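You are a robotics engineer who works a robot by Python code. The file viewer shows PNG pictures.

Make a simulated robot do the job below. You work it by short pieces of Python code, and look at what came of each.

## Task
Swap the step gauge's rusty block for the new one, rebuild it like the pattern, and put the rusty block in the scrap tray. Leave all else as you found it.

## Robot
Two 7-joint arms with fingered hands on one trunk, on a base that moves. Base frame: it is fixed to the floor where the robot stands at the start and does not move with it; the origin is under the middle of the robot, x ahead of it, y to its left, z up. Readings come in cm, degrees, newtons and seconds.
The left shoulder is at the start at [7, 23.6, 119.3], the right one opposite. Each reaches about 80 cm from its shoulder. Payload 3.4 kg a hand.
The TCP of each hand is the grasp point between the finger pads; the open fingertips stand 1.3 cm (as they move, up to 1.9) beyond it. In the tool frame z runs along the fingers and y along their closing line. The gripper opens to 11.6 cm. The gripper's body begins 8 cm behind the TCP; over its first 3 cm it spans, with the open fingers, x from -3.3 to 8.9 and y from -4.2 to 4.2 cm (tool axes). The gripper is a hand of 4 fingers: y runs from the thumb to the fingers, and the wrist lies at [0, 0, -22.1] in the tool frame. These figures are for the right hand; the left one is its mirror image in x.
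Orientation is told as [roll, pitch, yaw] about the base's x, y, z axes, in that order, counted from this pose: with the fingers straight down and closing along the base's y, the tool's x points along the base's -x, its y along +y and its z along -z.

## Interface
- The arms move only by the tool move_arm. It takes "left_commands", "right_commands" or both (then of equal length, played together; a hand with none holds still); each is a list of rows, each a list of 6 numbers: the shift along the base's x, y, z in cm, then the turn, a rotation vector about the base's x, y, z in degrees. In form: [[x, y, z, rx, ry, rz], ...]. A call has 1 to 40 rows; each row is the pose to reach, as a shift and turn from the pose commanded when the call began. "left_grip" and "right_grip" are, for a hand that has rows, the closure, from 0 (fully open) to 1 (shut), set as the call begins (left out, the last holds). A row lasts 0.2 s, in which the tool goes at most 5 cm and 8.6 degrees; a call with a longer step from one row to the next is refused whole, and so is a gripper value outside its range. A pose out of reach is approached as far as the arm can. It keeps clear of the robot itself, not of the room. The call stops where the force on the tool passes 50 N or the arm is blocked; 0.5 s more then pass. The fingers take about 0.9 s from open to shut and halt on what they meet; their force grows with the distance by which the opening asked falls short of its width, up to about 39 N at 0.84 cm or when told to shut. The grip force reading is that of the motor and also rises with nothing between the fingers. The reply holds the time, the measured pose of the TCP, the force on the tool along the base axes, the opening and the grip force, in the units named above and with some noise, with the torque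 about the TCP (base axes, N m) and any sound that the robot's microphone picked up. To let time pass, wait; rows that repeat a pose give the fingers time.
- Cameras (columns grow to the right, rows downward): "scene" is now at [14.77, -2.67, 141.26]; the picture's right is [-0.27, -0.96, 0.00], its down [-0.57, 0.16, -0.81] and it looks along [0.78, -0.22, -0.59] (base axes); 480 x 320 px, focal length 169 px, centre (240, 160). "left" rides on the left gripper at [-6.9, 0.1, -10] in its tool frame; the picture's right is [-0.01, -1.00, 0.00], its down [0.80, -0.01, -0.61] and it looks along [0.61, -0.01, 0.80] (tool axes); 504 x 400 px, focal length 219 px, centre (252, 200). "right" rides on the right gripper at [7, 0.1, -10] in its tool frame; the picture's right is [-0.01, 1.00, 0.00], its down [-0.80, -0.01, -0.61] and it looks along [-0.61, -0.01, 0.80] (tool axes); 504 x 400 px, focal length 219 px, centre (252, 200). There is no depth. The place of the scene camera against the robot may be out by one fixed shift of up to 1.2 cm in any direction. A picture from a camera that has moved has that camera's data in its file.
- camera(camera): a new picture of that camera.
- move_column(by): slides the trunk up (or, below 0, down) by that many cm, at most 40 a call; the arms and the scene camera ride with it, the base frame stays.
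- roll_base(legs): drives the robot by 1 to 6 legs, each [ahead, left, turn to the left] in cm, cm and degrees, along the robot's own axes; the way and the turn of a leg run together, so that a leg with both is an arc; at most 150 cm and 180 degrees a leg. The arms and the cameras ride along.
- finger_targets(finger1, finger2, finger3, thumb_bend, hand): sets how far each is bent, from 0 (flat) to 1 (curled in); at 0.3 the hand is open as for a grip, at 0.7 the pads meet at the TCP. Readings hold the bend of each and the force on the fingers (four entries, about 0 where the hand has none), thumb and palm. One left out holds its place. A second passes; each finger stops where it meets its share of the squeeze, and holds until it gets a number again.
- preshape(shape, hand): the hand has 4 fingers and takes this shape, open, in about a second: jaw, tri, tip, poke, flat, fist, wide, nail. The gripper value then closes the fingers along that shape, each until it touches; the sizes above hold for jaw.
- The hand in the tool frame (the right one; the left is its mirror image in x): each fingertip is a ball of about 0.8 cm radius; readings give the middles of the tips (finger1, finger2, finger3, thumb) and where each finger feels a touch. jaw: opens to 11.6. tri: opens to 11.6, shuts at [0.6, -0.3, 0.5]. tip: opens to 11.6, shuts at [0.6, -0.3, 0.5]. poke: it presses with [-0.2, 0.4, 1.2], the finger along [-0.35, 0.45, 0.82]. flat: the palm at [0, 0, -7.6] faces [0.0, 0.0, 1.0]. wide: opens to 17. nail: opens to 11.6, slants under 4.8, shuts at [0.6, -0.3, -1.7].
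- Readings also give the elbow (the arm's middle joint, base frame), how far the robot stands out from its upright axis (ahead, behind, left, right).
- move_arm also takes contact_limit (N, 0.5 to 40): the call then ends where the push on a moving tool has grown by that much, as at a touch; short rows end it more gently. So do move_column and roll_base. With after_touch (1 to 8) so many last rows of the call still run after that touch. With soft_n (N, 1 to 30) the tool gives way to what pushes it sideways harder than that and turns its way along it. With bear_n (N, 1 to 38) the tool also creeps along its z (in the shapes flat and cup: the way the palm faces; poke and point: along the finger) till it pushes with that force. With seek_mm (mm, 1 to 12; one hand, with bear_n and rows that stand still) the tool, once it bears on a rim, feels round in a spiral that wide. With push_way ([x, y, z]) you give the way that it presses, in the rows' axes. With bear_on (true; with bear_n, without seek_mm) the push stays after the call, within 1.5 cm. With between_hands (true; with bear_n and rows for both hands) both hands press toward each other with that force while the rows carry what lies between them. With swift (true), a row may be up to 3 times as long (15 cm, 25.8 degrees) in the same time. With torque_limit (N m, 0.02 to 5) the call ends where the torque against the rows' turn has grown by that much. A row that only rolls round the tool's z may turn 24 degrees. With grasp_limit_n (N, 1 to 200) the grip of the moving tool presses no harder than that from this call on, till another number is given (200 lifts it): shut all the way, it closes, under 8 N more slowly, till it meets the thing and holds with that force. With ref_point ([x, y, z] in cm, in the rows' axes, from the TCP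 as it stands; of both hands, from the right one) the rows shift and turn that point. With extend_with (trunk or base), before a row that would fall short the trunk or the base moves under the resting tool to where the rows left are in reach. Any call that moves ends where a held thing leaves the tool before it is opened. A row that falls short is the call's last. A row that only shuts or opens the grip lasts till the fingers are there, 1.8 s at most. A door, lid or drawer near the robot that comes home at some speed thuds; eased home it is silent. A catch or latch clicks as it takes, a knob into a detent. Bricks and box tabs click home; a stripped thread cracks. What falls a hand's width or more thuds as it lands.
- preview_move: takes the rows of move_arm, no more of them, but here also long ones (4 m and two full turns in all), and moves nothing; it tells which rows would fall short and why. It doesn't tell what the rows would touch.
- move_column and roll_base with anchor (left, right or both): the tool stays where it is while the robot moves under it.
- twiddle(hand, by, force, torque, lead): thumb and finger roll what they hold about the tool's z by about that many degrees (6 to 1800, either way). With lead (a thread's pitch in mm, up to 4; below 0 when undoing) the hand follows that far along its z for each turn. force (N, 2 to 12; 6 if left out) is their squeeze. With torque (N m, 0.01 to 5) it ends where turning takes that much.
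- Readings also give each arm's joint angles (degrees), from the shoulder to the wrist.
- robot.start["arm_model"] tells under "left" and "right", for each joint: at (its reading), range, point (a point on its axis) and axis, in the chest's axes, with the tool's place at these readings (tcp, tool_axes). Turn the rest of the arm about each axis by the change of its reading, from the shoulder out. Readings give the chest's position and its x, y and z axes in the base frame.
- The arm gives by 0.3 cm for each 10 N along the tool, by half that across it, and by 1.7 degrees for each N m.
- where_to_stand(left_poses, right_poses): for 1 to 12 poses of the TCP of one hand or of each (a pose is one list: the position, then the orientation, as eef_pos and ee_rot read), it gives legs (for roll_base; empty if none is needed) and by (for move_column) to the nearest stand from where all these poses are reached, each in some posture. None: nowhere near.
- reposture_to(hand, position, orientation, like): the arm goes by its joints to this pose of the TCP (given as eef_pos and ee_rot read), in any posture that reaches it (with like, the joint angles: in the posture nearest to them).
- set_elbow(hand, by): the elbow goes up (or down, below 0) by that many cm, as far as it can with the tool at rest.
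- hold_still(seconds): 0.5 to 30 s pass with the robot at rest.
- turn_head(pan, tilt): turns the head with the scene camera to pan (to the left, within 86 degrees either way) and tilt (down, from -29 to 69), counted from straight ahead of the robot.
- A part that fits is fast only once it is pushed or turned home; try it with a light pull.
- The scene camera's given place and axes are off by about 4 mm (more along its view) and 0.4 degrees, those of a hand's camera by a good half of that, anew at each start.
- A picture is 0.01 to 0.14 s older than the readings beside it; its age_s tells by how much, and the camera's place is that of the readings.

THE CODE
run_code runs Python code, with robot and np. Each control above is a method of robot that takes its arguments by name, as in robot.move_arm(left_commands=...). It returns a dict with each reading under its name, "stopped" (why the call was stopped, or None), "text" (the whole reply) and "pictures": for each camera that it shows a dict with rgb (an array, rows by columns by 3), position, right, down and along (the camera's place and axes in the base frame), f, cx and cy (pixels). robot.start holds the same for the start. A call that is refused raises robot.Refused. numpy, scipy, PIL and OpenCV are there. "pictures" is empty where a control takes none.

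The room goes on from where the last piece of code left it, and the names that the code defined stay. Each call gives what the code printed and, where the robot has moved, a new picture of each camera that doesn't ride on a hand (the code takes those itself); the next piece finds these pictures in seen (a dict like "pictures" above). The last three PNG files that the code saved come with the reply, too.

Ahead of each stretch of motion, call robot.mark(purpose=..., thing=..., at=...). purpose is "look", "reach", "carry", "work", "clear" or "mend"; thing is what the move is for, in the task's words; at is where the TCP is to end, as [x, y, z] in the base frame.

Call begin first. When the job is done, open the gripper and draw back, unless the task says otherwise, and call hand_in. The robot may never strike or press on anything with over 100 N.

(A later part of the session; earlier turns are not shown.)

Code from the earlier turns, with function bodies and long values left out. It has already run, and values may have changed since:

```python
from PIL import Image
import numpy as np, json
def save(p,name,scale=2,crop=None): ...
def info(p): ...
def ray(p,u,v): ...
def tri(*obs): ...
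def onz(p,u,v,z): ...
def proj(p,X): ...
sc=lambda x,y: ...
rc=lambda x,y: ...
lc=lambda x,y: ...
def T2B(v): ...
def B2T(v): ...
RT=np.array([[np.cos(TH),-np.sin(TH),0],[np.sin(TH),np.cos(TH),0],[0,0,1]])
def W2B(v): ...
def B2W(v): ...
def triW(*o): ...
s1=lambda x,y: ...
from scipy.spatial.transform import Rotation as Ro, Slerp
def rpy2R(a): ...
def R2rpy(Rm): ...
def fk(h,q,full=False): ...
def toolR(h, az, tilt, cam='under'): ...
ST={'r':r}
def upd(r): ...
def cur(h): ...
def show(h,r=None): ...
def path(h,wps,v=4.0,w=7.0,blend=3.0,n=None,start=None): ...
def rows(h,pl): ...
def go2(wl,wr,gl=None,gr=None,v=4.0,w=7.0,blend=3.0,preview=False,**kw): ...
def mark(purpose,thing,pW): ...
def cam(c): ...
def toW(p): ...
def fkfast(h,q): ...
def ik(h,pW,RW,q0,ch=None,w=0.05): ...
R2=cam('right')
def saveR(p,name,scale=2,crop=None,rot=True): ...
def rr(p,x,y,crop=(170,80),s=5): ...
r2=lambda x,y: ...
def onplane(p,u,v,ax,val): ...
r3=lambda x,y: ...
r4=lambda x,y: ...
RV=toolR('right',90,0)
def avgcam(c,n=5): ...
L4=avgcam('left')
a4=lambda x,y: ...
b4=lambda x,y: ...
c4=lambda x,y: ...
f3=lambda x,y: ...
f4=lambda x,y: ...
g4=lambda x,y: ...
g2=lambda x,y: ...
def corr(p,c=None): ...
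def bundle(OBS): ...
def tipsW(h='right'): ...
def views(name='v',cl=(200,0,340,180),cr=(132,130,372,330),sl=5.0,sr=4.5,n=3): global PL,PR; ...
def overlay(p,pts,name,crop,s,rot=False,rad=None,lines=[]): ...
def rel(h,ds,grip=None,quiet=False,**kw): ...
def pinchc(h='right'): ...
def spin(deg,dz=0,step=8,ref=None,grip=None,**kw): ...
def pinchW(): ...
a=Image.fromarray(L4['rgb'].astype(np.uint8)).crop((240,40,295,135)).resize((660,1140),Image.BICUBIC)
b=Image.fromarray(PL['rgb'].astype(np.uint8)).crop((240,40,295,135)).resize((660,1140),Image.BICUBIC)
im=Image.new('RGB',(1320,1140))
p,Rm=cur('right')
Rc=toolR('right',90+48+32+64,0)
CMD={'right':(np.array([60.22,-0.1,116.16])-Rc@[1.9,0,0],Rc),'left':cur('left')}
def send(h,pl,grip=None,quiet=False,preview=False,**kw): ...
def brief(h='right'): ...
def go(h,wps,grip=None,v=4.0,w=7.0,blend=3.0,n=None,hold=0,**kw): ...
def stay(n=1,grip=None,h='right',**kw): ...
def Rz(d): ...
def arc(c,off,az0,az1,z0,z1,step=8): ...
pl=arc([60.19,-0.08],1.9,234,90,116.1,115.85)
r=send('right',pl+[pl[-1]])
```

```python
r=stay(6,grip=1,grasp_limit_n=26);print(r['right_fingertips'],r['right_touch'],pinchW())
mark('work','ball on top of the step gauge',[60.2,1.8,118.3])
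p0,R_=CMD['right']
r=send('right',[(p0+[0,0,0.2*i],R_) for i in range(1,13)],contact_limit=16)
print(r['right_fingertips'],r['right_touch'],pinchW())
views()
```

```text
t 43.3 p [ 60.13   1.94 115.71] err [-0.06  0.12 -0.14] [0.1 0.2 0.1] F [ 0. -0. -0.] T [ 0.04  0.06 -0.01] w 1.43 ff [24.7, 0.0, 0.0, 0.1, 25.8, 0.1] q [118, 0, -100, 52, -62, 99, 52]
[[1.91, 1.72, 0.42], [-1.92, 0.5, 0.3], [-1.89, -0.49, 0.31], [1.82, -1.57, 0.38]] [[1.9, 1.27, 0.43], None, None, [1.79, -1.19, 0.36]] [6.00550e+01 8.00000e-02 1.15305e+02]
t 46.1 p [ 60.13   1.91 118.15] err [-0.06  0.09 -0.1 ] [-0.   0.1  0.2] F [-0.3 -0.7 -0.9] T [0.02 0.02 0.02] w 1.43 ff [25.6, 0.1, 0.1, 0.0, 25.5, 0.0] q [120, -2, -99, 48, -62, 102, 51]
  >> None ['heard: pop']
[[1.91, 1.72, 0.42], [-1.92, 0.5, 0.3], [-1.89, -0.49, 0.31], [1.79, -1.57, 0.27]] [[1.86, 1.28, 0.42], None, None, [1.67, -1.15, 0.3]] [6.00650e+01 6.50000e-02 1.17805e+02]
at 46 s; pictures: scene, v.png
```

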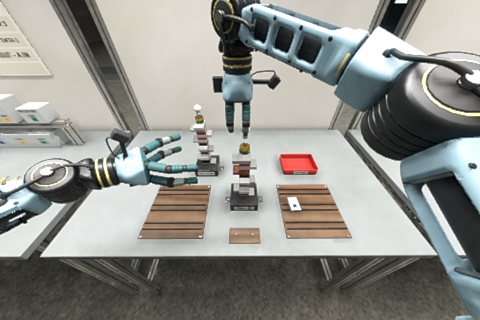

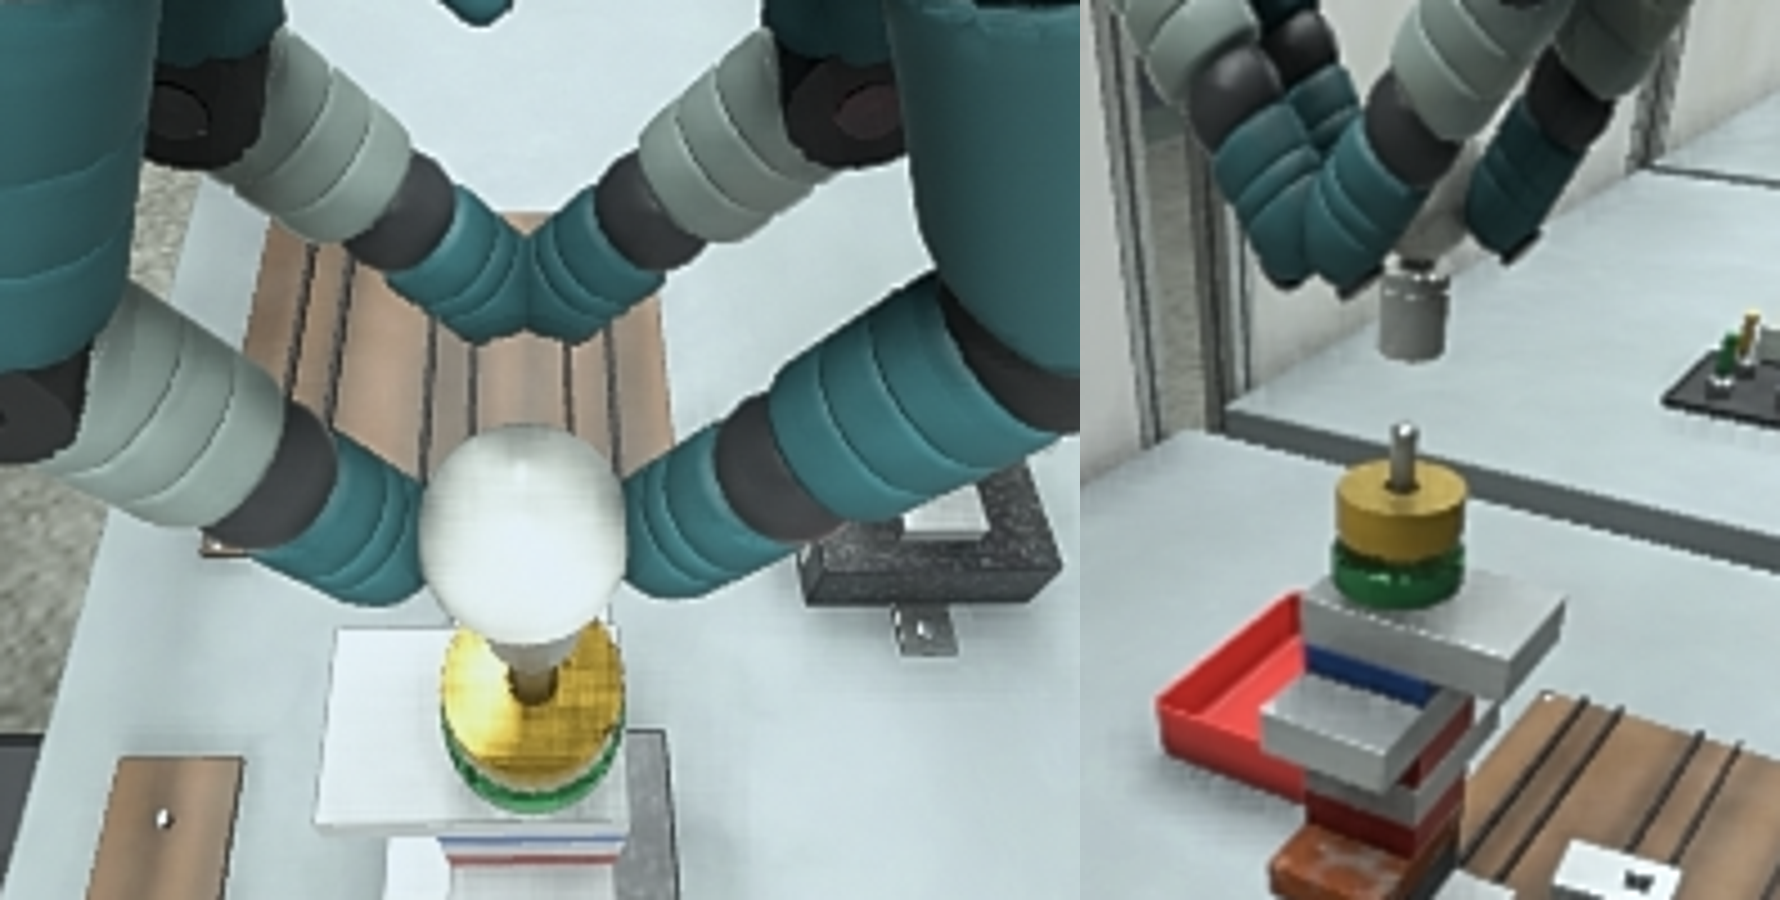

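```python
REF={'ball_up':(PL,PR,cur('right'))}
mark('carry','ball to its parking pin',[46.16,-0.62,89.6])
wp=[([58.5,1.6,119],RV),([50,0,116],RV),([46.16,-0.62,101],RV),([46.16,-0.62,91.3],RV)]
if go('right',wp,preview=True):
    r=go('right',wp,hold=1);print(pinchW())
    views(cl=(270,170,400,330),sl=5.5)
```

```text
every row is in reach
t 47.1 p [ 56.76   1.52 118.15] err [0. 0. 0.] [0. 0. 0.] F [-0.6  0.3  0.6] T [-0.02  0.11  0.  ] w 0.25 ff [0.0, 0.0, 0.0, 0.0, 0.1, 0.1] q [121, 5, -97, 64, -60, 100, 59]
  >> stopped in row 4 (right hand): the held thing left the tool; the commanded pose is now the measured one ['heard: thud']
[ 56.87   -0.365 117.775]
at 47 s; pictures: scene, v.png
```

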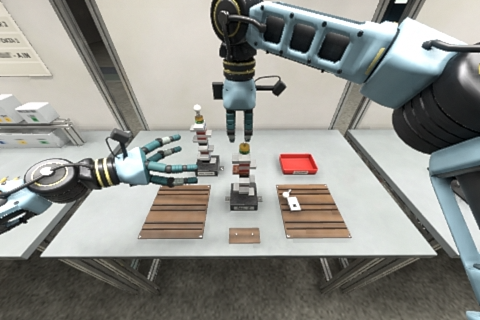

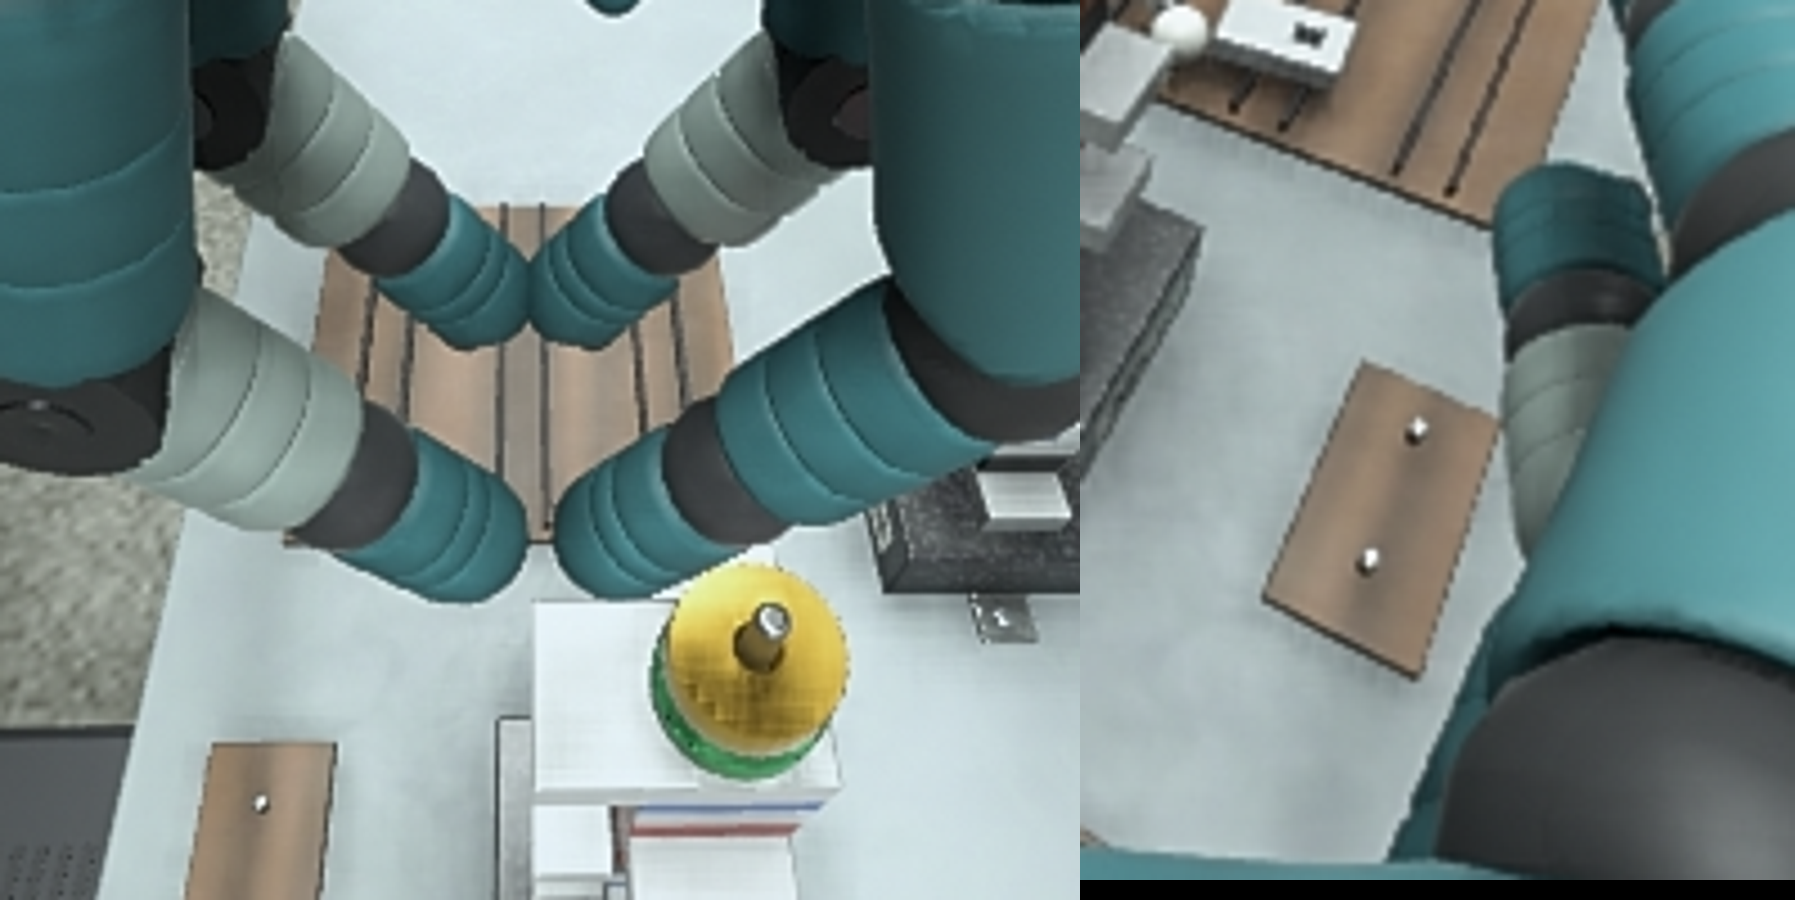

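```python
S5=avgcam('scene',6);S5['h']='right'
saveR(S5,'s.png',12,(260,170,350,245),rot=False)
L5=avgcam('left',6);L5['h']='left';saveR(L5,'l.png',14,(260,140,340,200),rot=False)
info(S5)
```

```text
{'position': [23.117, 0.663, 140.42], 'right': [0.003, -1.0, 0.003], 'down': [-0.671, -0.004, -0.742], 'along': [0.742, 0.001, -0.671], 'f': 169.1, 'cx': 240.0, 'cy': 160.0, 'age_s': 0.112, 'rgb': None, 'h': None}
at 47 s; pictures: s.png, l.png
```

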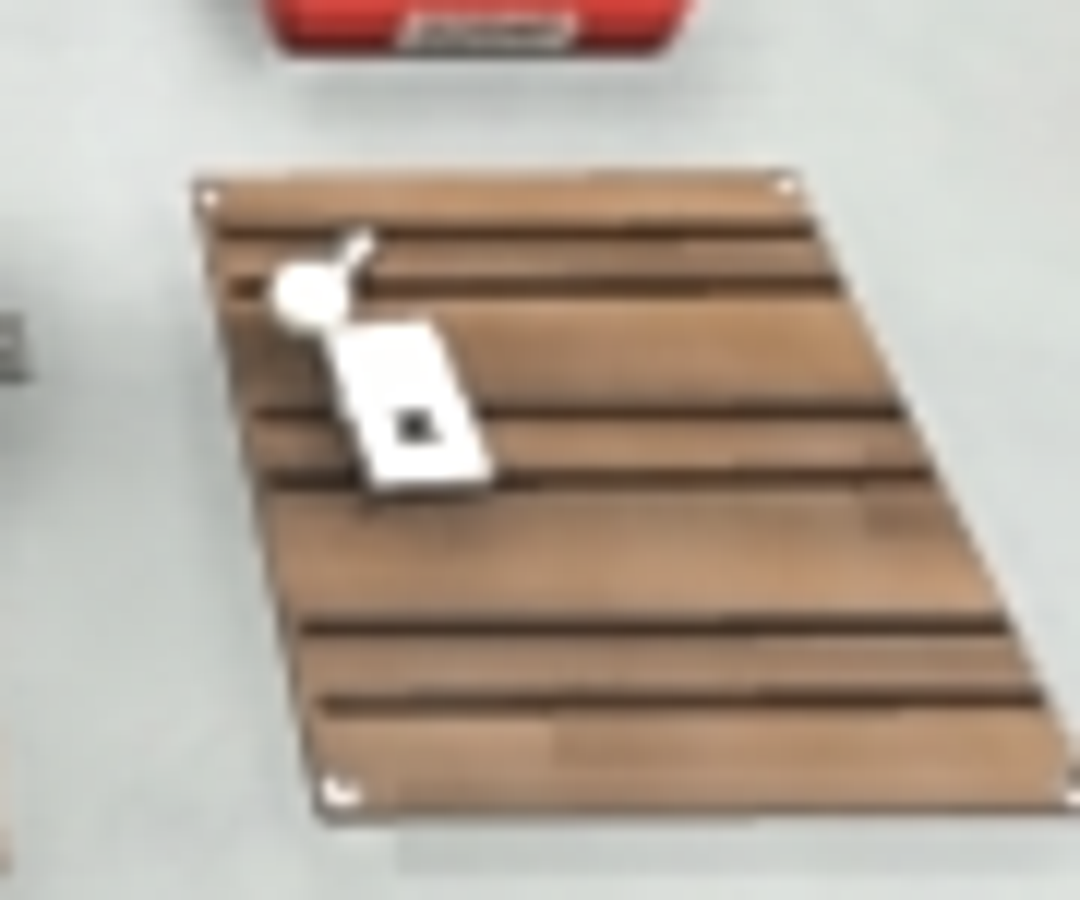

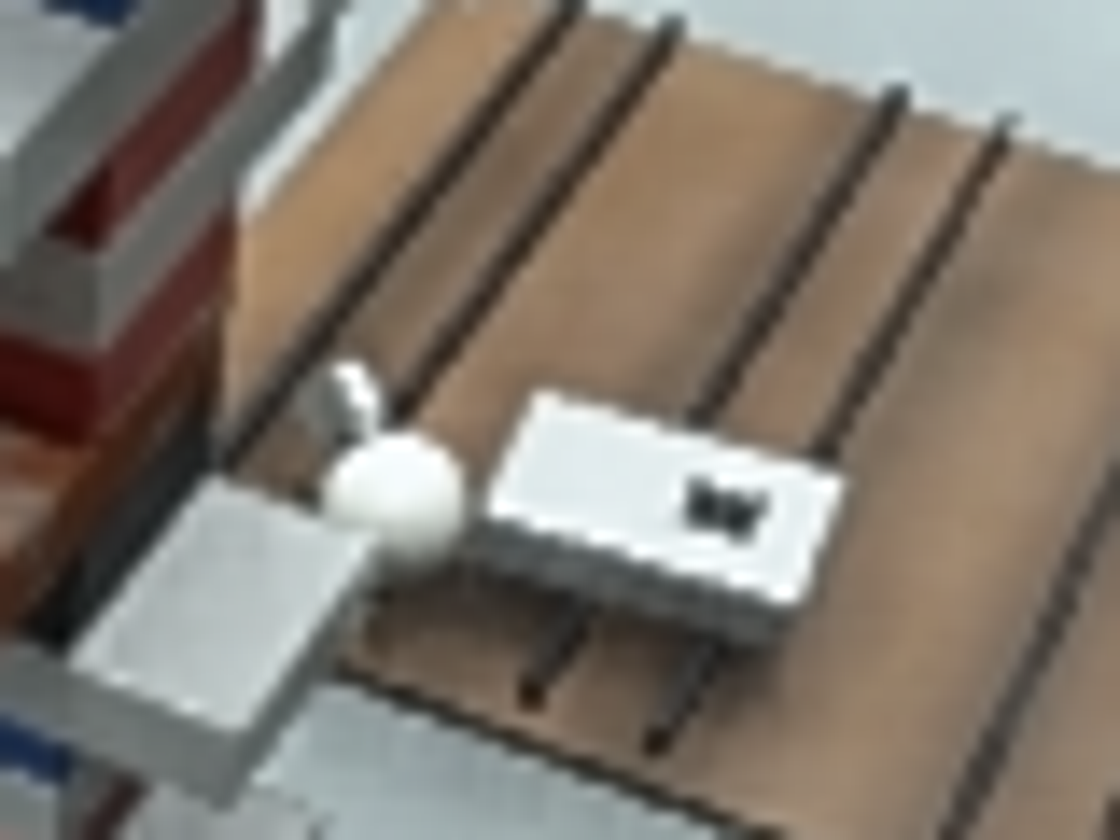

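```python
cl=lambda p,u,v:(corr(p),u,v)
print('ball',onplane(corr(L5),260+396/14,140+500/14,2,87.85),'sleeve end',onplane(corr(L5),260+330/14,140+380/14,2,88.0))
# layer heights from the calibrated first close picture
R2c=corr(R2)
for n,y in dict(blue_top=228,L_top=300,red_top=428,R_top=545,red2_top=672,rust_top=790,black_top=900,F2_top=1040).items():
    print(n,onplane(R2c,*r3(672,y)[1:],1,-1.77))
for n,(x,y) in dict(cap_bot_l=(520,615),nut_top_l=(430,655),nut_bot_l=(432,775),nut_bot_r=(758,775),green_top_l=(422,805),green_bot_l=(422,890),green_bot_r=(768,890)).items():
    o,d=ray(R2c,*r4(x,y)[1:]);nrm=np.array([np.cos(np.radians(28.5)),np.sin(np.radians(28.5)),0]);c=np.array([60.17,-.08,0]);X=o+d*((c-o)@nrm)/(d@nrm);print(n,np.round(X[2],2),round(float((X-c)@[-nrm[1],nrm[0],0]),2))
print('pin top',onplane(corr(REF['ball_up'][0]),200+(1405-1080)/5,424/5,0,60.17))
PX,PY=60.18,-0.08
wp=[([PX,PY,116.5],toolR('right',5,0)),([PX,PY,112.3],toolR('right',-15,0))]
if go('right',wp,preview=True):
    mark('reach','brass nut',[PX,PY,112.3])
    r=go('right',wp,grip=0.66,w=7.5,blend=1.5,hold=1);print(tipsW())
    views()
```

```text
ball [ 61.07 -16.21  87.85] sleeve end [ 63.33 -18.4   88.  ]
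blue_top [ 58.42  -1.77 108.8 ]
L_top [ 58.43  -1.77 108.14]
red_top [ 58.43  -1.77 106.94]
R_top [ 58.44  -1.77 105.81]
red2_top [ 58.45  -1.77 104.55]
rust_top [ 58.46  -1.77 103.33]
black_top [ 58.47  -1.77 102.17]
F2_top [ 58.48  -1.77 100.64]
cap_bot_l 112.7 0.65
nut_top_l 112.34 1.45
nut_bot_l 111.24 1.46
nut_bot_r 111.23 -1.47
green_top_l 110.96 1.55
green_bot_l 110.16 1.57
green_bot_r 110.14 -1.58
pin top [6.0170e+01 3.0000e-02 1.1371e+02]
every row is in reach
t 51.1 p [ 60.17  -0.13 112.37] err [-0.01 -0.05  0.07] [-0.6  0.2  0.2] F [0.3 0.3 0.5] T [-0.    0.01 -0.01] w 3.79 ff [0.1, 0.0, 0.0, 0.1, 0.0, 0.1] q [122, 4, -113, 62, -52, 90, 156]
[[ 59.     3.04 111.83]
 [ 62.78   2.11 111.84]
 [ 61.25  -3.29 111.97]
 [ 57.75  -2.22 111.91]]
at 51 s; pictures: scene, v.png
```

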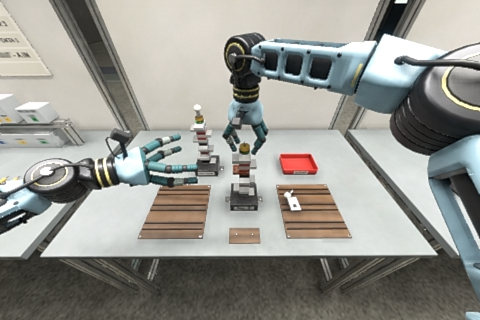

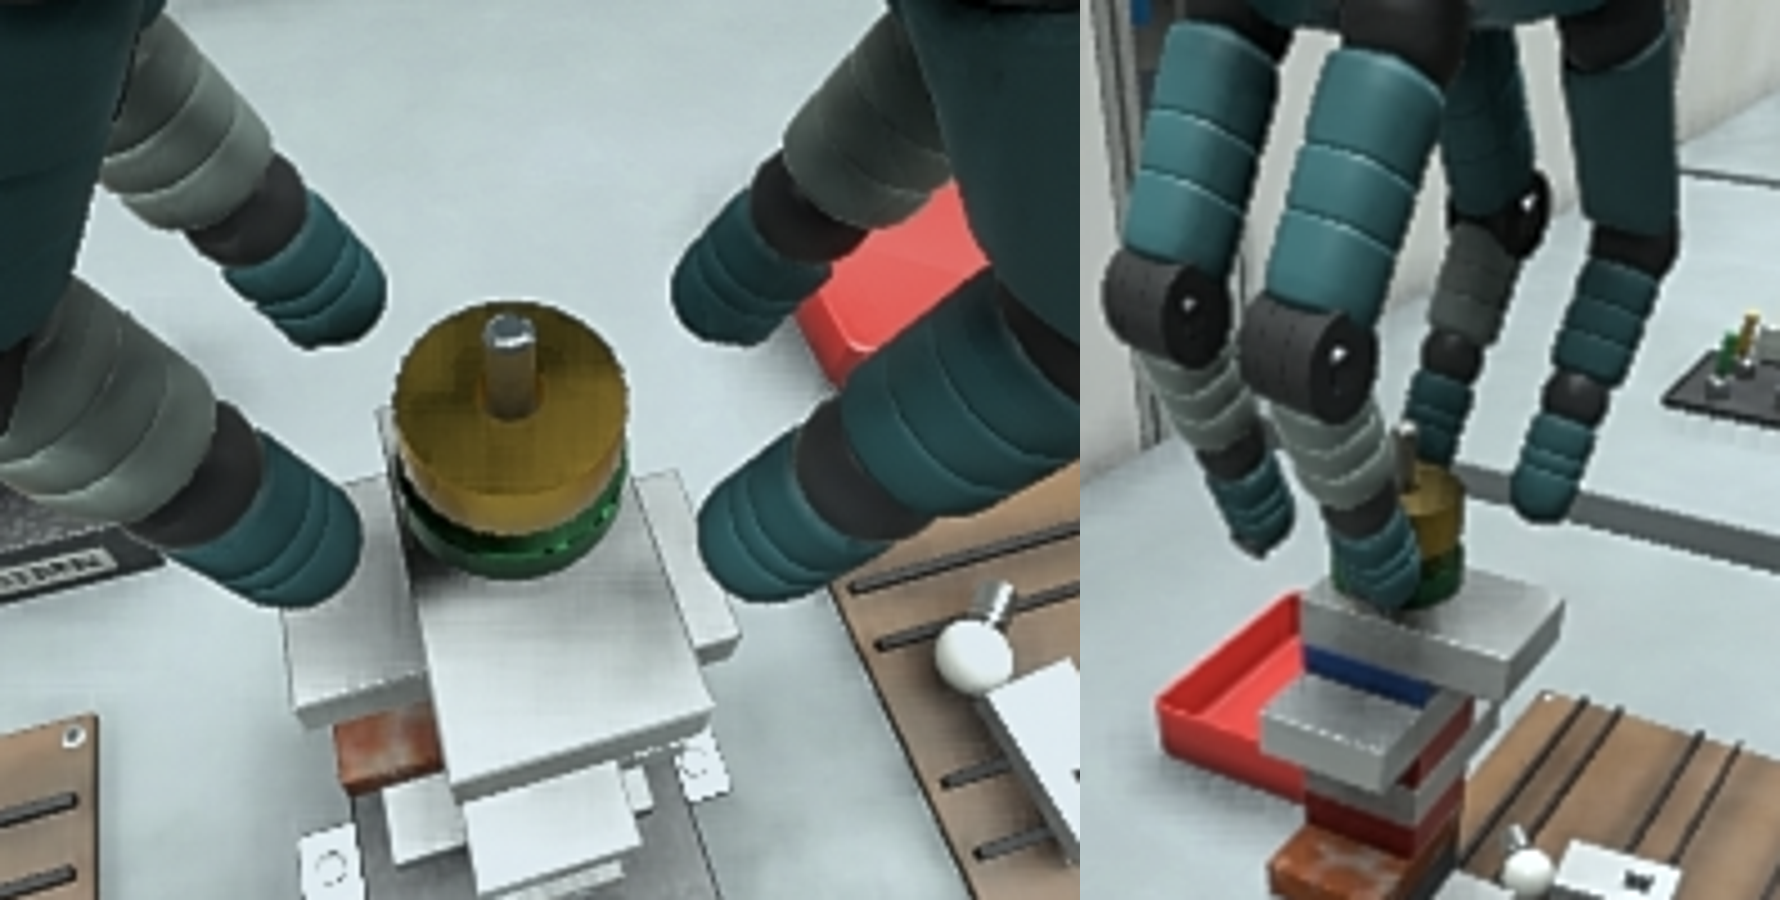

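```python
vr=lambda p,x,y:(corr(p),504-(132+x/4.5),400-(130+y/4.5))
vl=lambda p,x,y:(corr(p),200+(x-1080)/5,y/5)
print('pin top',onplane(*vr(PR,510,331),2,113.7),'nut top centre',onplane(*vr(PR,511,397),2,112.3))
PY=0.03
mark('work','brass nut',[PX,PY,112.3])
R_=CMD['right'][1]
r=send('right',[(np.array([PX,PY,112.25]),R_)]*6,grip=1,grasp_limit_n=25)
print(r['right_fingertips'],r['right_touch'])
p0,R_=CMD['right']
r=send('right',[(p0+[0,0,0.15*i],R_) for i in range(1,7)],contact_limit=6)
print(r['right_fingertips'],r['right_touch'])
views()
```

```text
pin top [6.003e+01 6.000e-02 1.137e+02] nut top centre [6.004e+01 6.000e-02 1.123e+02]
t 52.8 p [ 60.11  -0.12 112.29] err [-0.07 -0.15  0.04] [-0.6  0.2  0.2] F [-0.5 -0.  -0.2] T [ 0.01  0.01 -0.01] w 0.57 ff [1.1, 1.1, 1.4, 0.1, 1.7, 0.0] q [122, 4, -113, 62, -52, 90, 156]
[[1.92, 1.36, 0.44], [-1.89, 1.14, 0.54], [-1.95, -0.77, 0.47], [1.95, -1.06, 0.51]] [[1.25, 1.12, 0.41], [-1.16, 0.99, 0.53], [-1.23, -0.56, 0.45], [1.3, -0.6, 0.46]]
t 54.1 p [ 6.0320e+01 -7.0000e-02  1.1225e+02] err [0. 0. 0.] [0. 0. 0.] F [1.2 2.6 0.4] T [ 0.02 -0.07  0.01] w 0.17 ff [26.9, 0.0, 0.1, 0.0, 17.7, 0.0] q [122, 4, -113, 62, -52, 89, 156]
  >> stopped in row 4 (right hand): the force on the tool changed by as much as was asked; the commanded pose now lies on the row's line, as far along as the tool got []
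[[1.91, 0.72, 0.15], [-1.89, 0.17, 0.13], [-1.88, -0.4, 0.32], [1.96, 0.0, 0.04]] [[1.43, 0.51, 0.22], None, None, [1.63, 0.01, -0.03]]
at 54 s; pictures: scene, v.png
```

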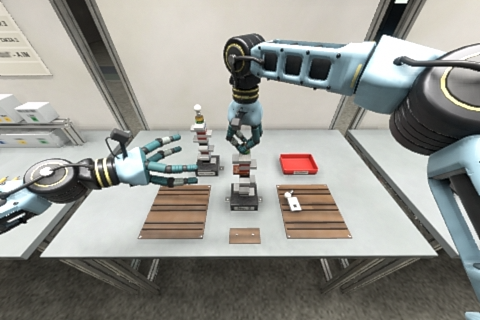

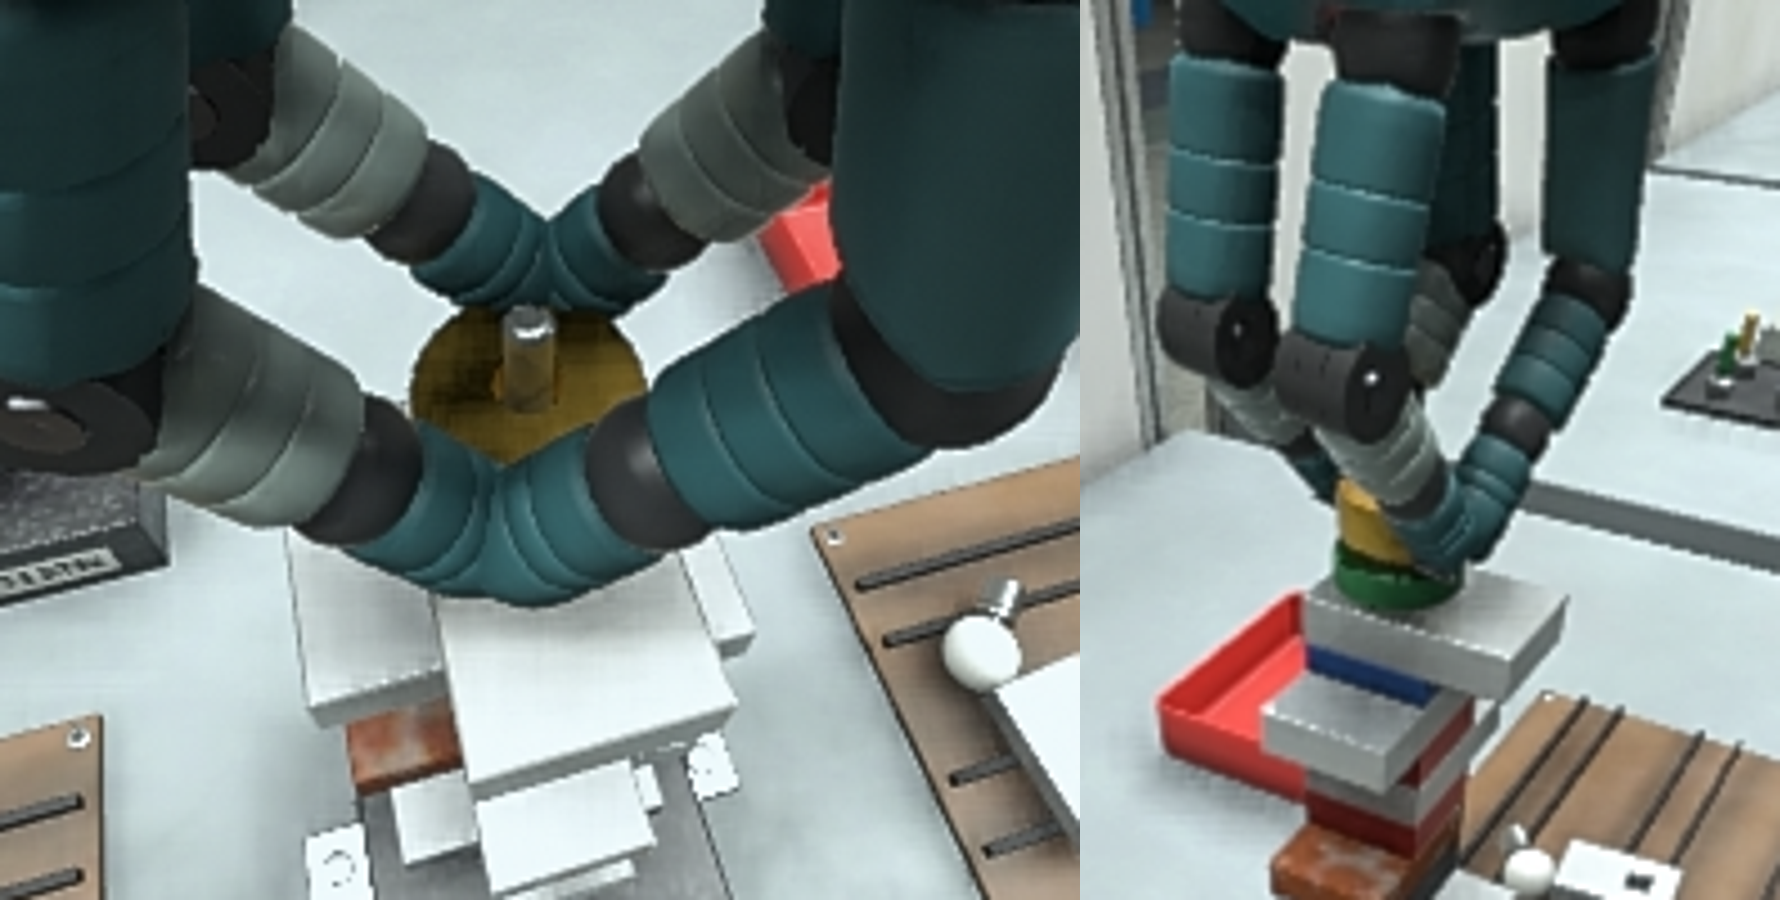

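```python
p,Rm=cur('right');X=onplane(*vr(PR,529,322),2,113.7);print('pin in tool',np.round(Rm.T@(X-p),2),X)
print(r['right_bend'],r['right_finger_force'])
NUT_L0=PL
def twist(deg,dz=0,step=16,**kw):
    p0,R_=CMD['right'];n=int(np.ceil(abs(deg)/step))
    return send('right',[(p0+[0,0,dz*i/n],Rz(deg*i/n)@R_) for i in range(1,n+1)],**kw)
r=twist(48,0.0,step=8,torque_limit=0.5)
print(r['right_fingertips'],r['right_touch'])
views()
```

```text
pin in tool [ 0.28 -0.01 -1.45] [ 60.05   0.   113.7 ]
[0.71, 0.74, 0.72, 0.77] 25.0
t 55.9 p [ 6.0340e+01 -4.0000e-02  1.1227e+02] err [0.02 0.03 0.02] [ 0.4 -0.1 -0.3] F [ 1.9  4.3 -0.1] T [ 0.08 -0.01 -0.02] w 0.16 ff [32.1, 0.0, 0.1, 0.0, 0.1, 0.0] q [119, 6, -107, 63, -59, 91, 111]
[[1.91, 0.72, 0.15], [-1.89, 0.17, 0.13], [-1.84, -0.49, 0.37], [2.05, 0.02, -0.03]] [[1.58, 0.46, 0.2], None, None, None]
at 56 s; pictures: scene, v.png
```

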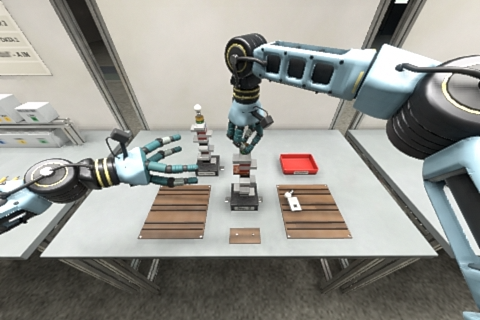

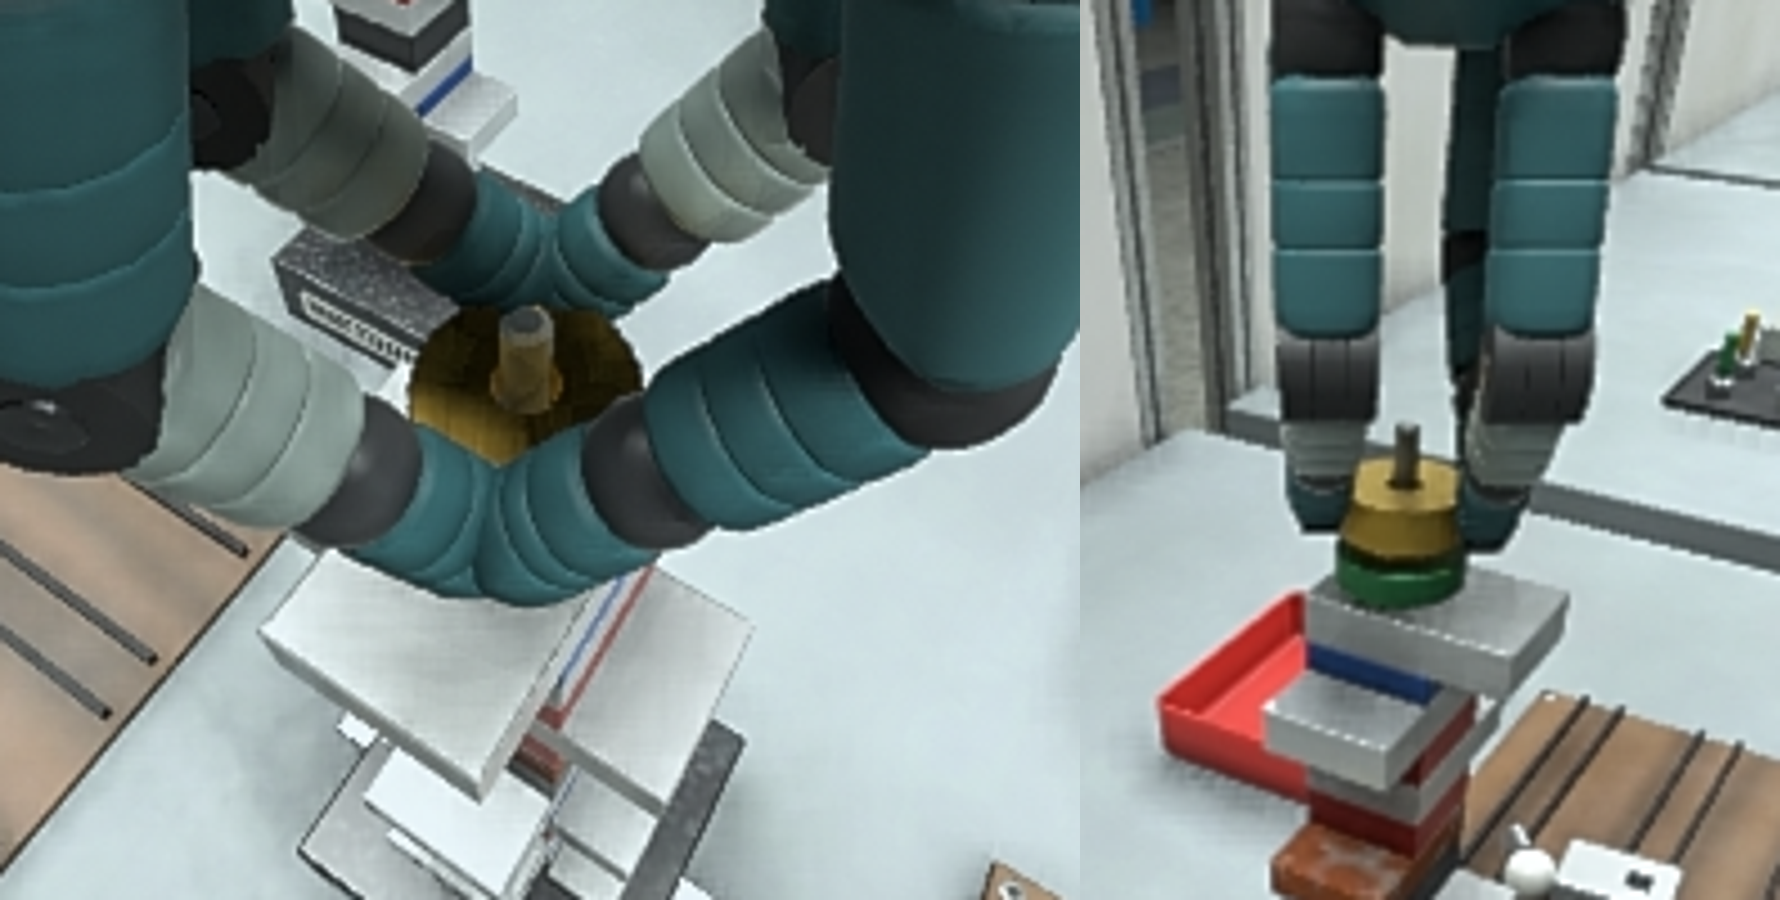

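```python
CMD['right']=(np.array([60.2,-0.04,112.27]),CMD['right'][1]) if False else CMD['right']
p0,R_=CMD['right']
n=13
pl=[(p0+np.array([-0.15,0.0,0])*min(1,i/3)+[0,0,0.12*i/n],Rz(260*i/n)@R_) for i in range(1,n+1)]
if send('right',pl,preview=True):
    r=send('right',pl+[pl[-1]]*2,torque_limit=0.4)
    print(r['right_fingertips'],r['right_touch'])
    views()
```

```text
right hand would fall short: row 10, 11, 12, 13 (row 10: joint 3, 7 at its end (1 is at the shoulder); short by 0.1 cm and 79.0 degrees; another posture of the arm reaches the last pose; with extend_with the robot looks for a place from which the rows are in reach)
at 56 s; pictures: scene
```

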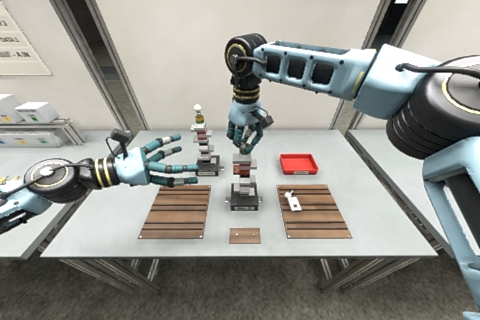

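```python
def send(h,pl,grip=None,quiet=False,preview=False,**kw):
    p0,Rm0=CMD[h];rw=[];prev=np.zeros(3)
    for p,Rm in pl:
        v=Ro.from_matrix(Rm@Rm0.T).as_rotvec(degrees=True);a=np.linalg.norm(v)
        if a>1e-6:
            v=min([v,v*(a-360)/a],key=lambda x:np.linalg.norm(x-prev))
        prev=v;rw.append(np.r_[RT@(np.array(p)-p0),RT@v].round(4).tolist())
    if preview: t=robot.preview_move(**{h+'_commands':rw})['text'];print(t.split('\n')[0]);return 'fall short' not in t
    a={h+'_commands':rw}
    if grip is not None:a[h+'_grip']=grip
    r=upd(robot.move_arm(**a,**kw))
    CMD[h]=cur(h) if (r['stopped'] or 'bear_n' in kw or 'soft_n' in kw) else (np.array(pl[-1][0],float),pl[-1][1])
    if not quiet: brief(h)
    return r
if send('right',pl,preview=True):
    r=send('right',pl+[pl[-1]]*2,torque_limit=0.4)
    print(r['right_fingertips'],r['right_touch'])
    views()
```

```text
every row is in reach
t 59.0 p [6.0220e+01 1.0000e-02 1.1239e+02] err [0.05 0.08 0.02] [-0.1 -0.3 -0.5] F [ 5.   2.9 -0.3] T [-0.07 -0.09 -0.03] w 0.0 ff [31.0, 0.0, 0.0, 0.1, 0.1, 0.1] q [107, 7, -86, 63, -78, 103, -145]
[[1.94, 0.75, 0.39], [-1.86, -0.02, -0.07], [-1.84, -0.49, 0.37], [2.02, 0.17, -0.08]] [[1.61, 0.55, 0.19], None, None, None]
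at 59 s; pictures: scene, v.png
```

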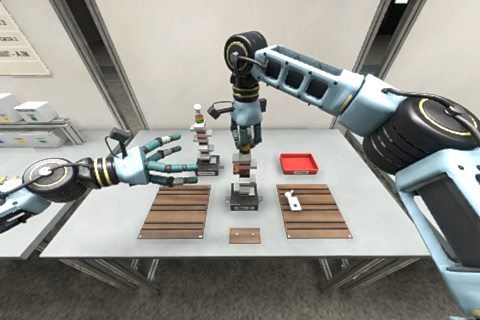

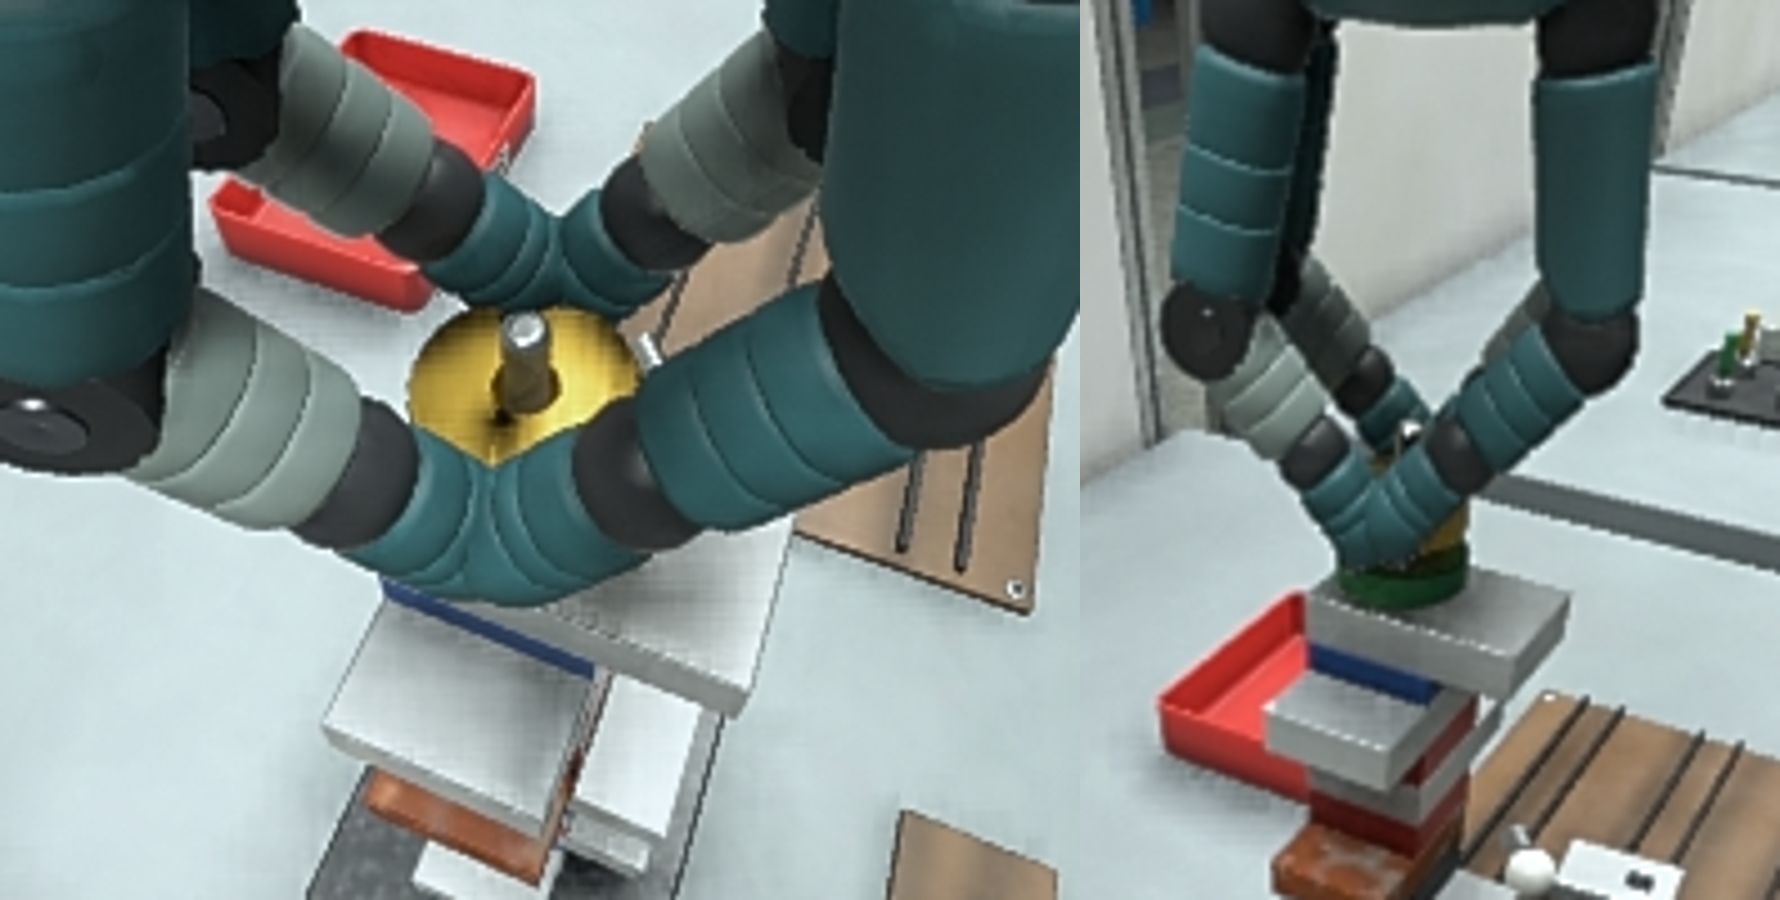

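```python
PX,PY=60.31,0.04
TURNED=308
def azof(Rm): 
    c=-Rm[:,0];return np.degrees(np.arctan2(c[1],c[0]))
def turnto(a0,a1,z0,z1,step=22,pre=0,post=0,grip=None,**kw):
    n=int(np.ceil(abs(a1-a0)/step))
    pl=[CMD['right']]*pre+[(np.array([PX,PY,z0+(z1-z0)*i/n]),toolR('right',a0+(a1-a0)*i/n,0)) for i in range(1,n+1)]
    return send('right',pl+[pl[-1]]*post,grip,**kw)
print(azof(CMD['right'][1]))
r=stay(1,grip=0.80)
r=turnto(293,-20,112.39,112.39)
print(r['right_fingertips'],r["right joints allow a turn about the tool's z of"])
views(cl=(230,60,300,140),sl=10)
```

```text
-66.8
t 60.9 p [ 5.9980e+01 -7.0000e-02  1.1252e+02] err [-0.19 -0.    0.15] [-0.1 -0.1 -0.5] F [ 0.7  1.  -0.4] T [0.   0.05 0.05] w 2.26 ff [0.1, 0.1, 0.0, 0.1, 0.1, 0.0] q [107, 6, -86, 62, -78, 103, -145]
t 64.6 p [ 6.0060e+01 -8.0000e-02  1.1236e+02] err [-0.25 -0.12 -0.03] [-0.2  0.1 -0.1] F [ 0.5 -0.6  0.8] T [-0.01 -0.    0.02] w 2.23 ff [0.1, 0.0, 0.0, 0.0, 0.0, 0.0] q [120, 5, -109, 62, -56, 91, 163]
[[1.9, 1.99, 0.47], [-1.85, 2.01, 0.54], [-1.87, -2.07, 0.52], [1.76, -2.04, 0.53]] [10.0, -340.0]
at 65 s; pictures: scene, v.png
```

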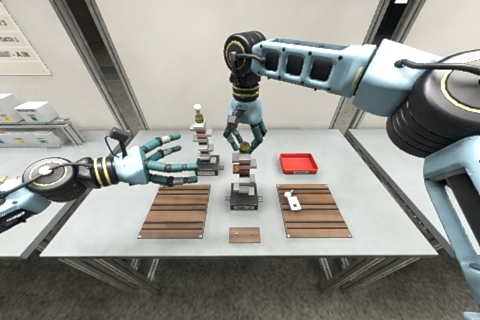

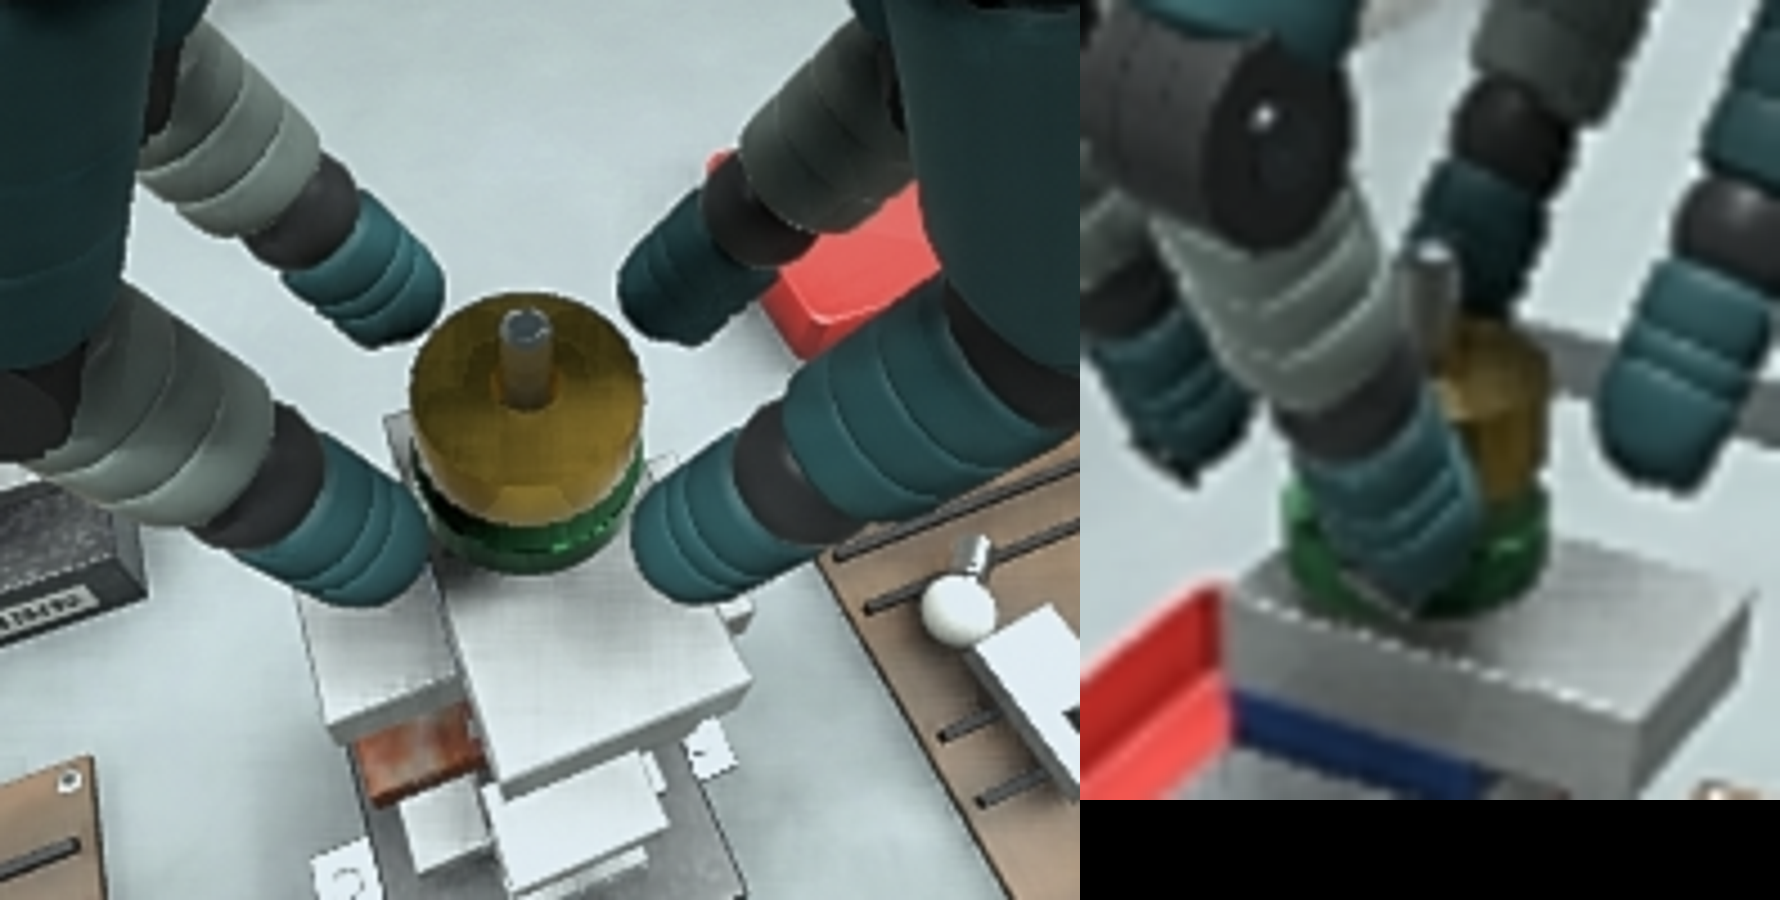

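```python
PX,PY=60.27,0.02
ZN=112.39
def tipsay():
    r=ST['r'];print('   tips',r['right_fingertips'],'touch',r.get('right_touch'))
r=stay(5,grip=1,grasp_limit_n=7);tipsay()
r=turnto(-20,300,ZN,ZN+0.13,torque_limit=0.3);tipsay()
TURNED+=320;ZN+=0.13
p0,R_=CMD['right']
r=send('right',[(p0+[0,0,0.12*i],R_) for i in range(1,5)],contact_limit=3);tipsay()
views(cl=(230,60,300,140),sl=10)
```

```text
t 66.3 p [6.0080e+01 6.0000e-02 1.1232e+02] err [-0.23  0.02 -0.07] [-0.1  0.1  0.1] F [-0.9  0.1  0.2] T [0.02 0.02 0.01] w 0.14 ff [4.8, 4.2, 4.6, 0.0, 6.3, 0.1] q [120, 5, -109, 62, -56, 91, 162]
   tips [[1.91, 0.85, 0.37], [-1.89, 1.02, 0.47], [-1.86, -0.9, 0.43], [1.9, -0.57, 0.4]] touch [[1.37, 0.44, 0.4], [-1.36, 0.52, 0.42], [-1.39, -0.6, 0.4], [1.42, -0.53, 0.33]]
t 69.9 p [6.0130e+01 4.0000e-02 1.1247e+02] err [-0.14  0.02 -0.05] [ 0.2 -0.3  0.2] F [ 3.2  2.  -0.9] T [ 0.05 -0.04 -0.03] w 0.14 ff [9.1, 7.0, 7.0, 0.0, 0.0, 0.0] q [106, 7, -84, 63, -80, 104, -152]
   tips [[1.96, 0.65, 0.38], [-1.82, 0.85, 0.46], [-1.86, -0.9, 0.43], [1.9, -0.5, 0.29]] touch [[1.6, 0.21, 0.37], [-1.31, 0.38, 0.42], [-1.25, -0.56, 0.49], None]
t 71.1 p [6.0140e+01 5.0000e-02 1.1248e+02] err [0. 0. 0.] [0. 0. 0.] F [ 2.7  1.  -0.4] T [ 0.   -0.03  0.  ] w 0.14 ff [9.0, 6.8, 7.0, 0.0, 0.0, 0.1] q [106, 7, -84, 63, -80, 104, -152]
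  >> stopped in row 4 (right hand): the force on the tool changed by as much as was asked; the commanded pose now lies on the row's line, as far along as the tool got []
   tips [[1.96, 0.65, 0.38], [-1.82, 0.85, 0.46], [-1.86, -0.9, 0.43], [1.9, -0.5, 0.29]] touch [[1.56, 0.33, 0.44], [-1.38, 0.47, 0.31], [-1.4, -0.65, 0.46], None]
at 71 s; pictures: scene, v.png
```

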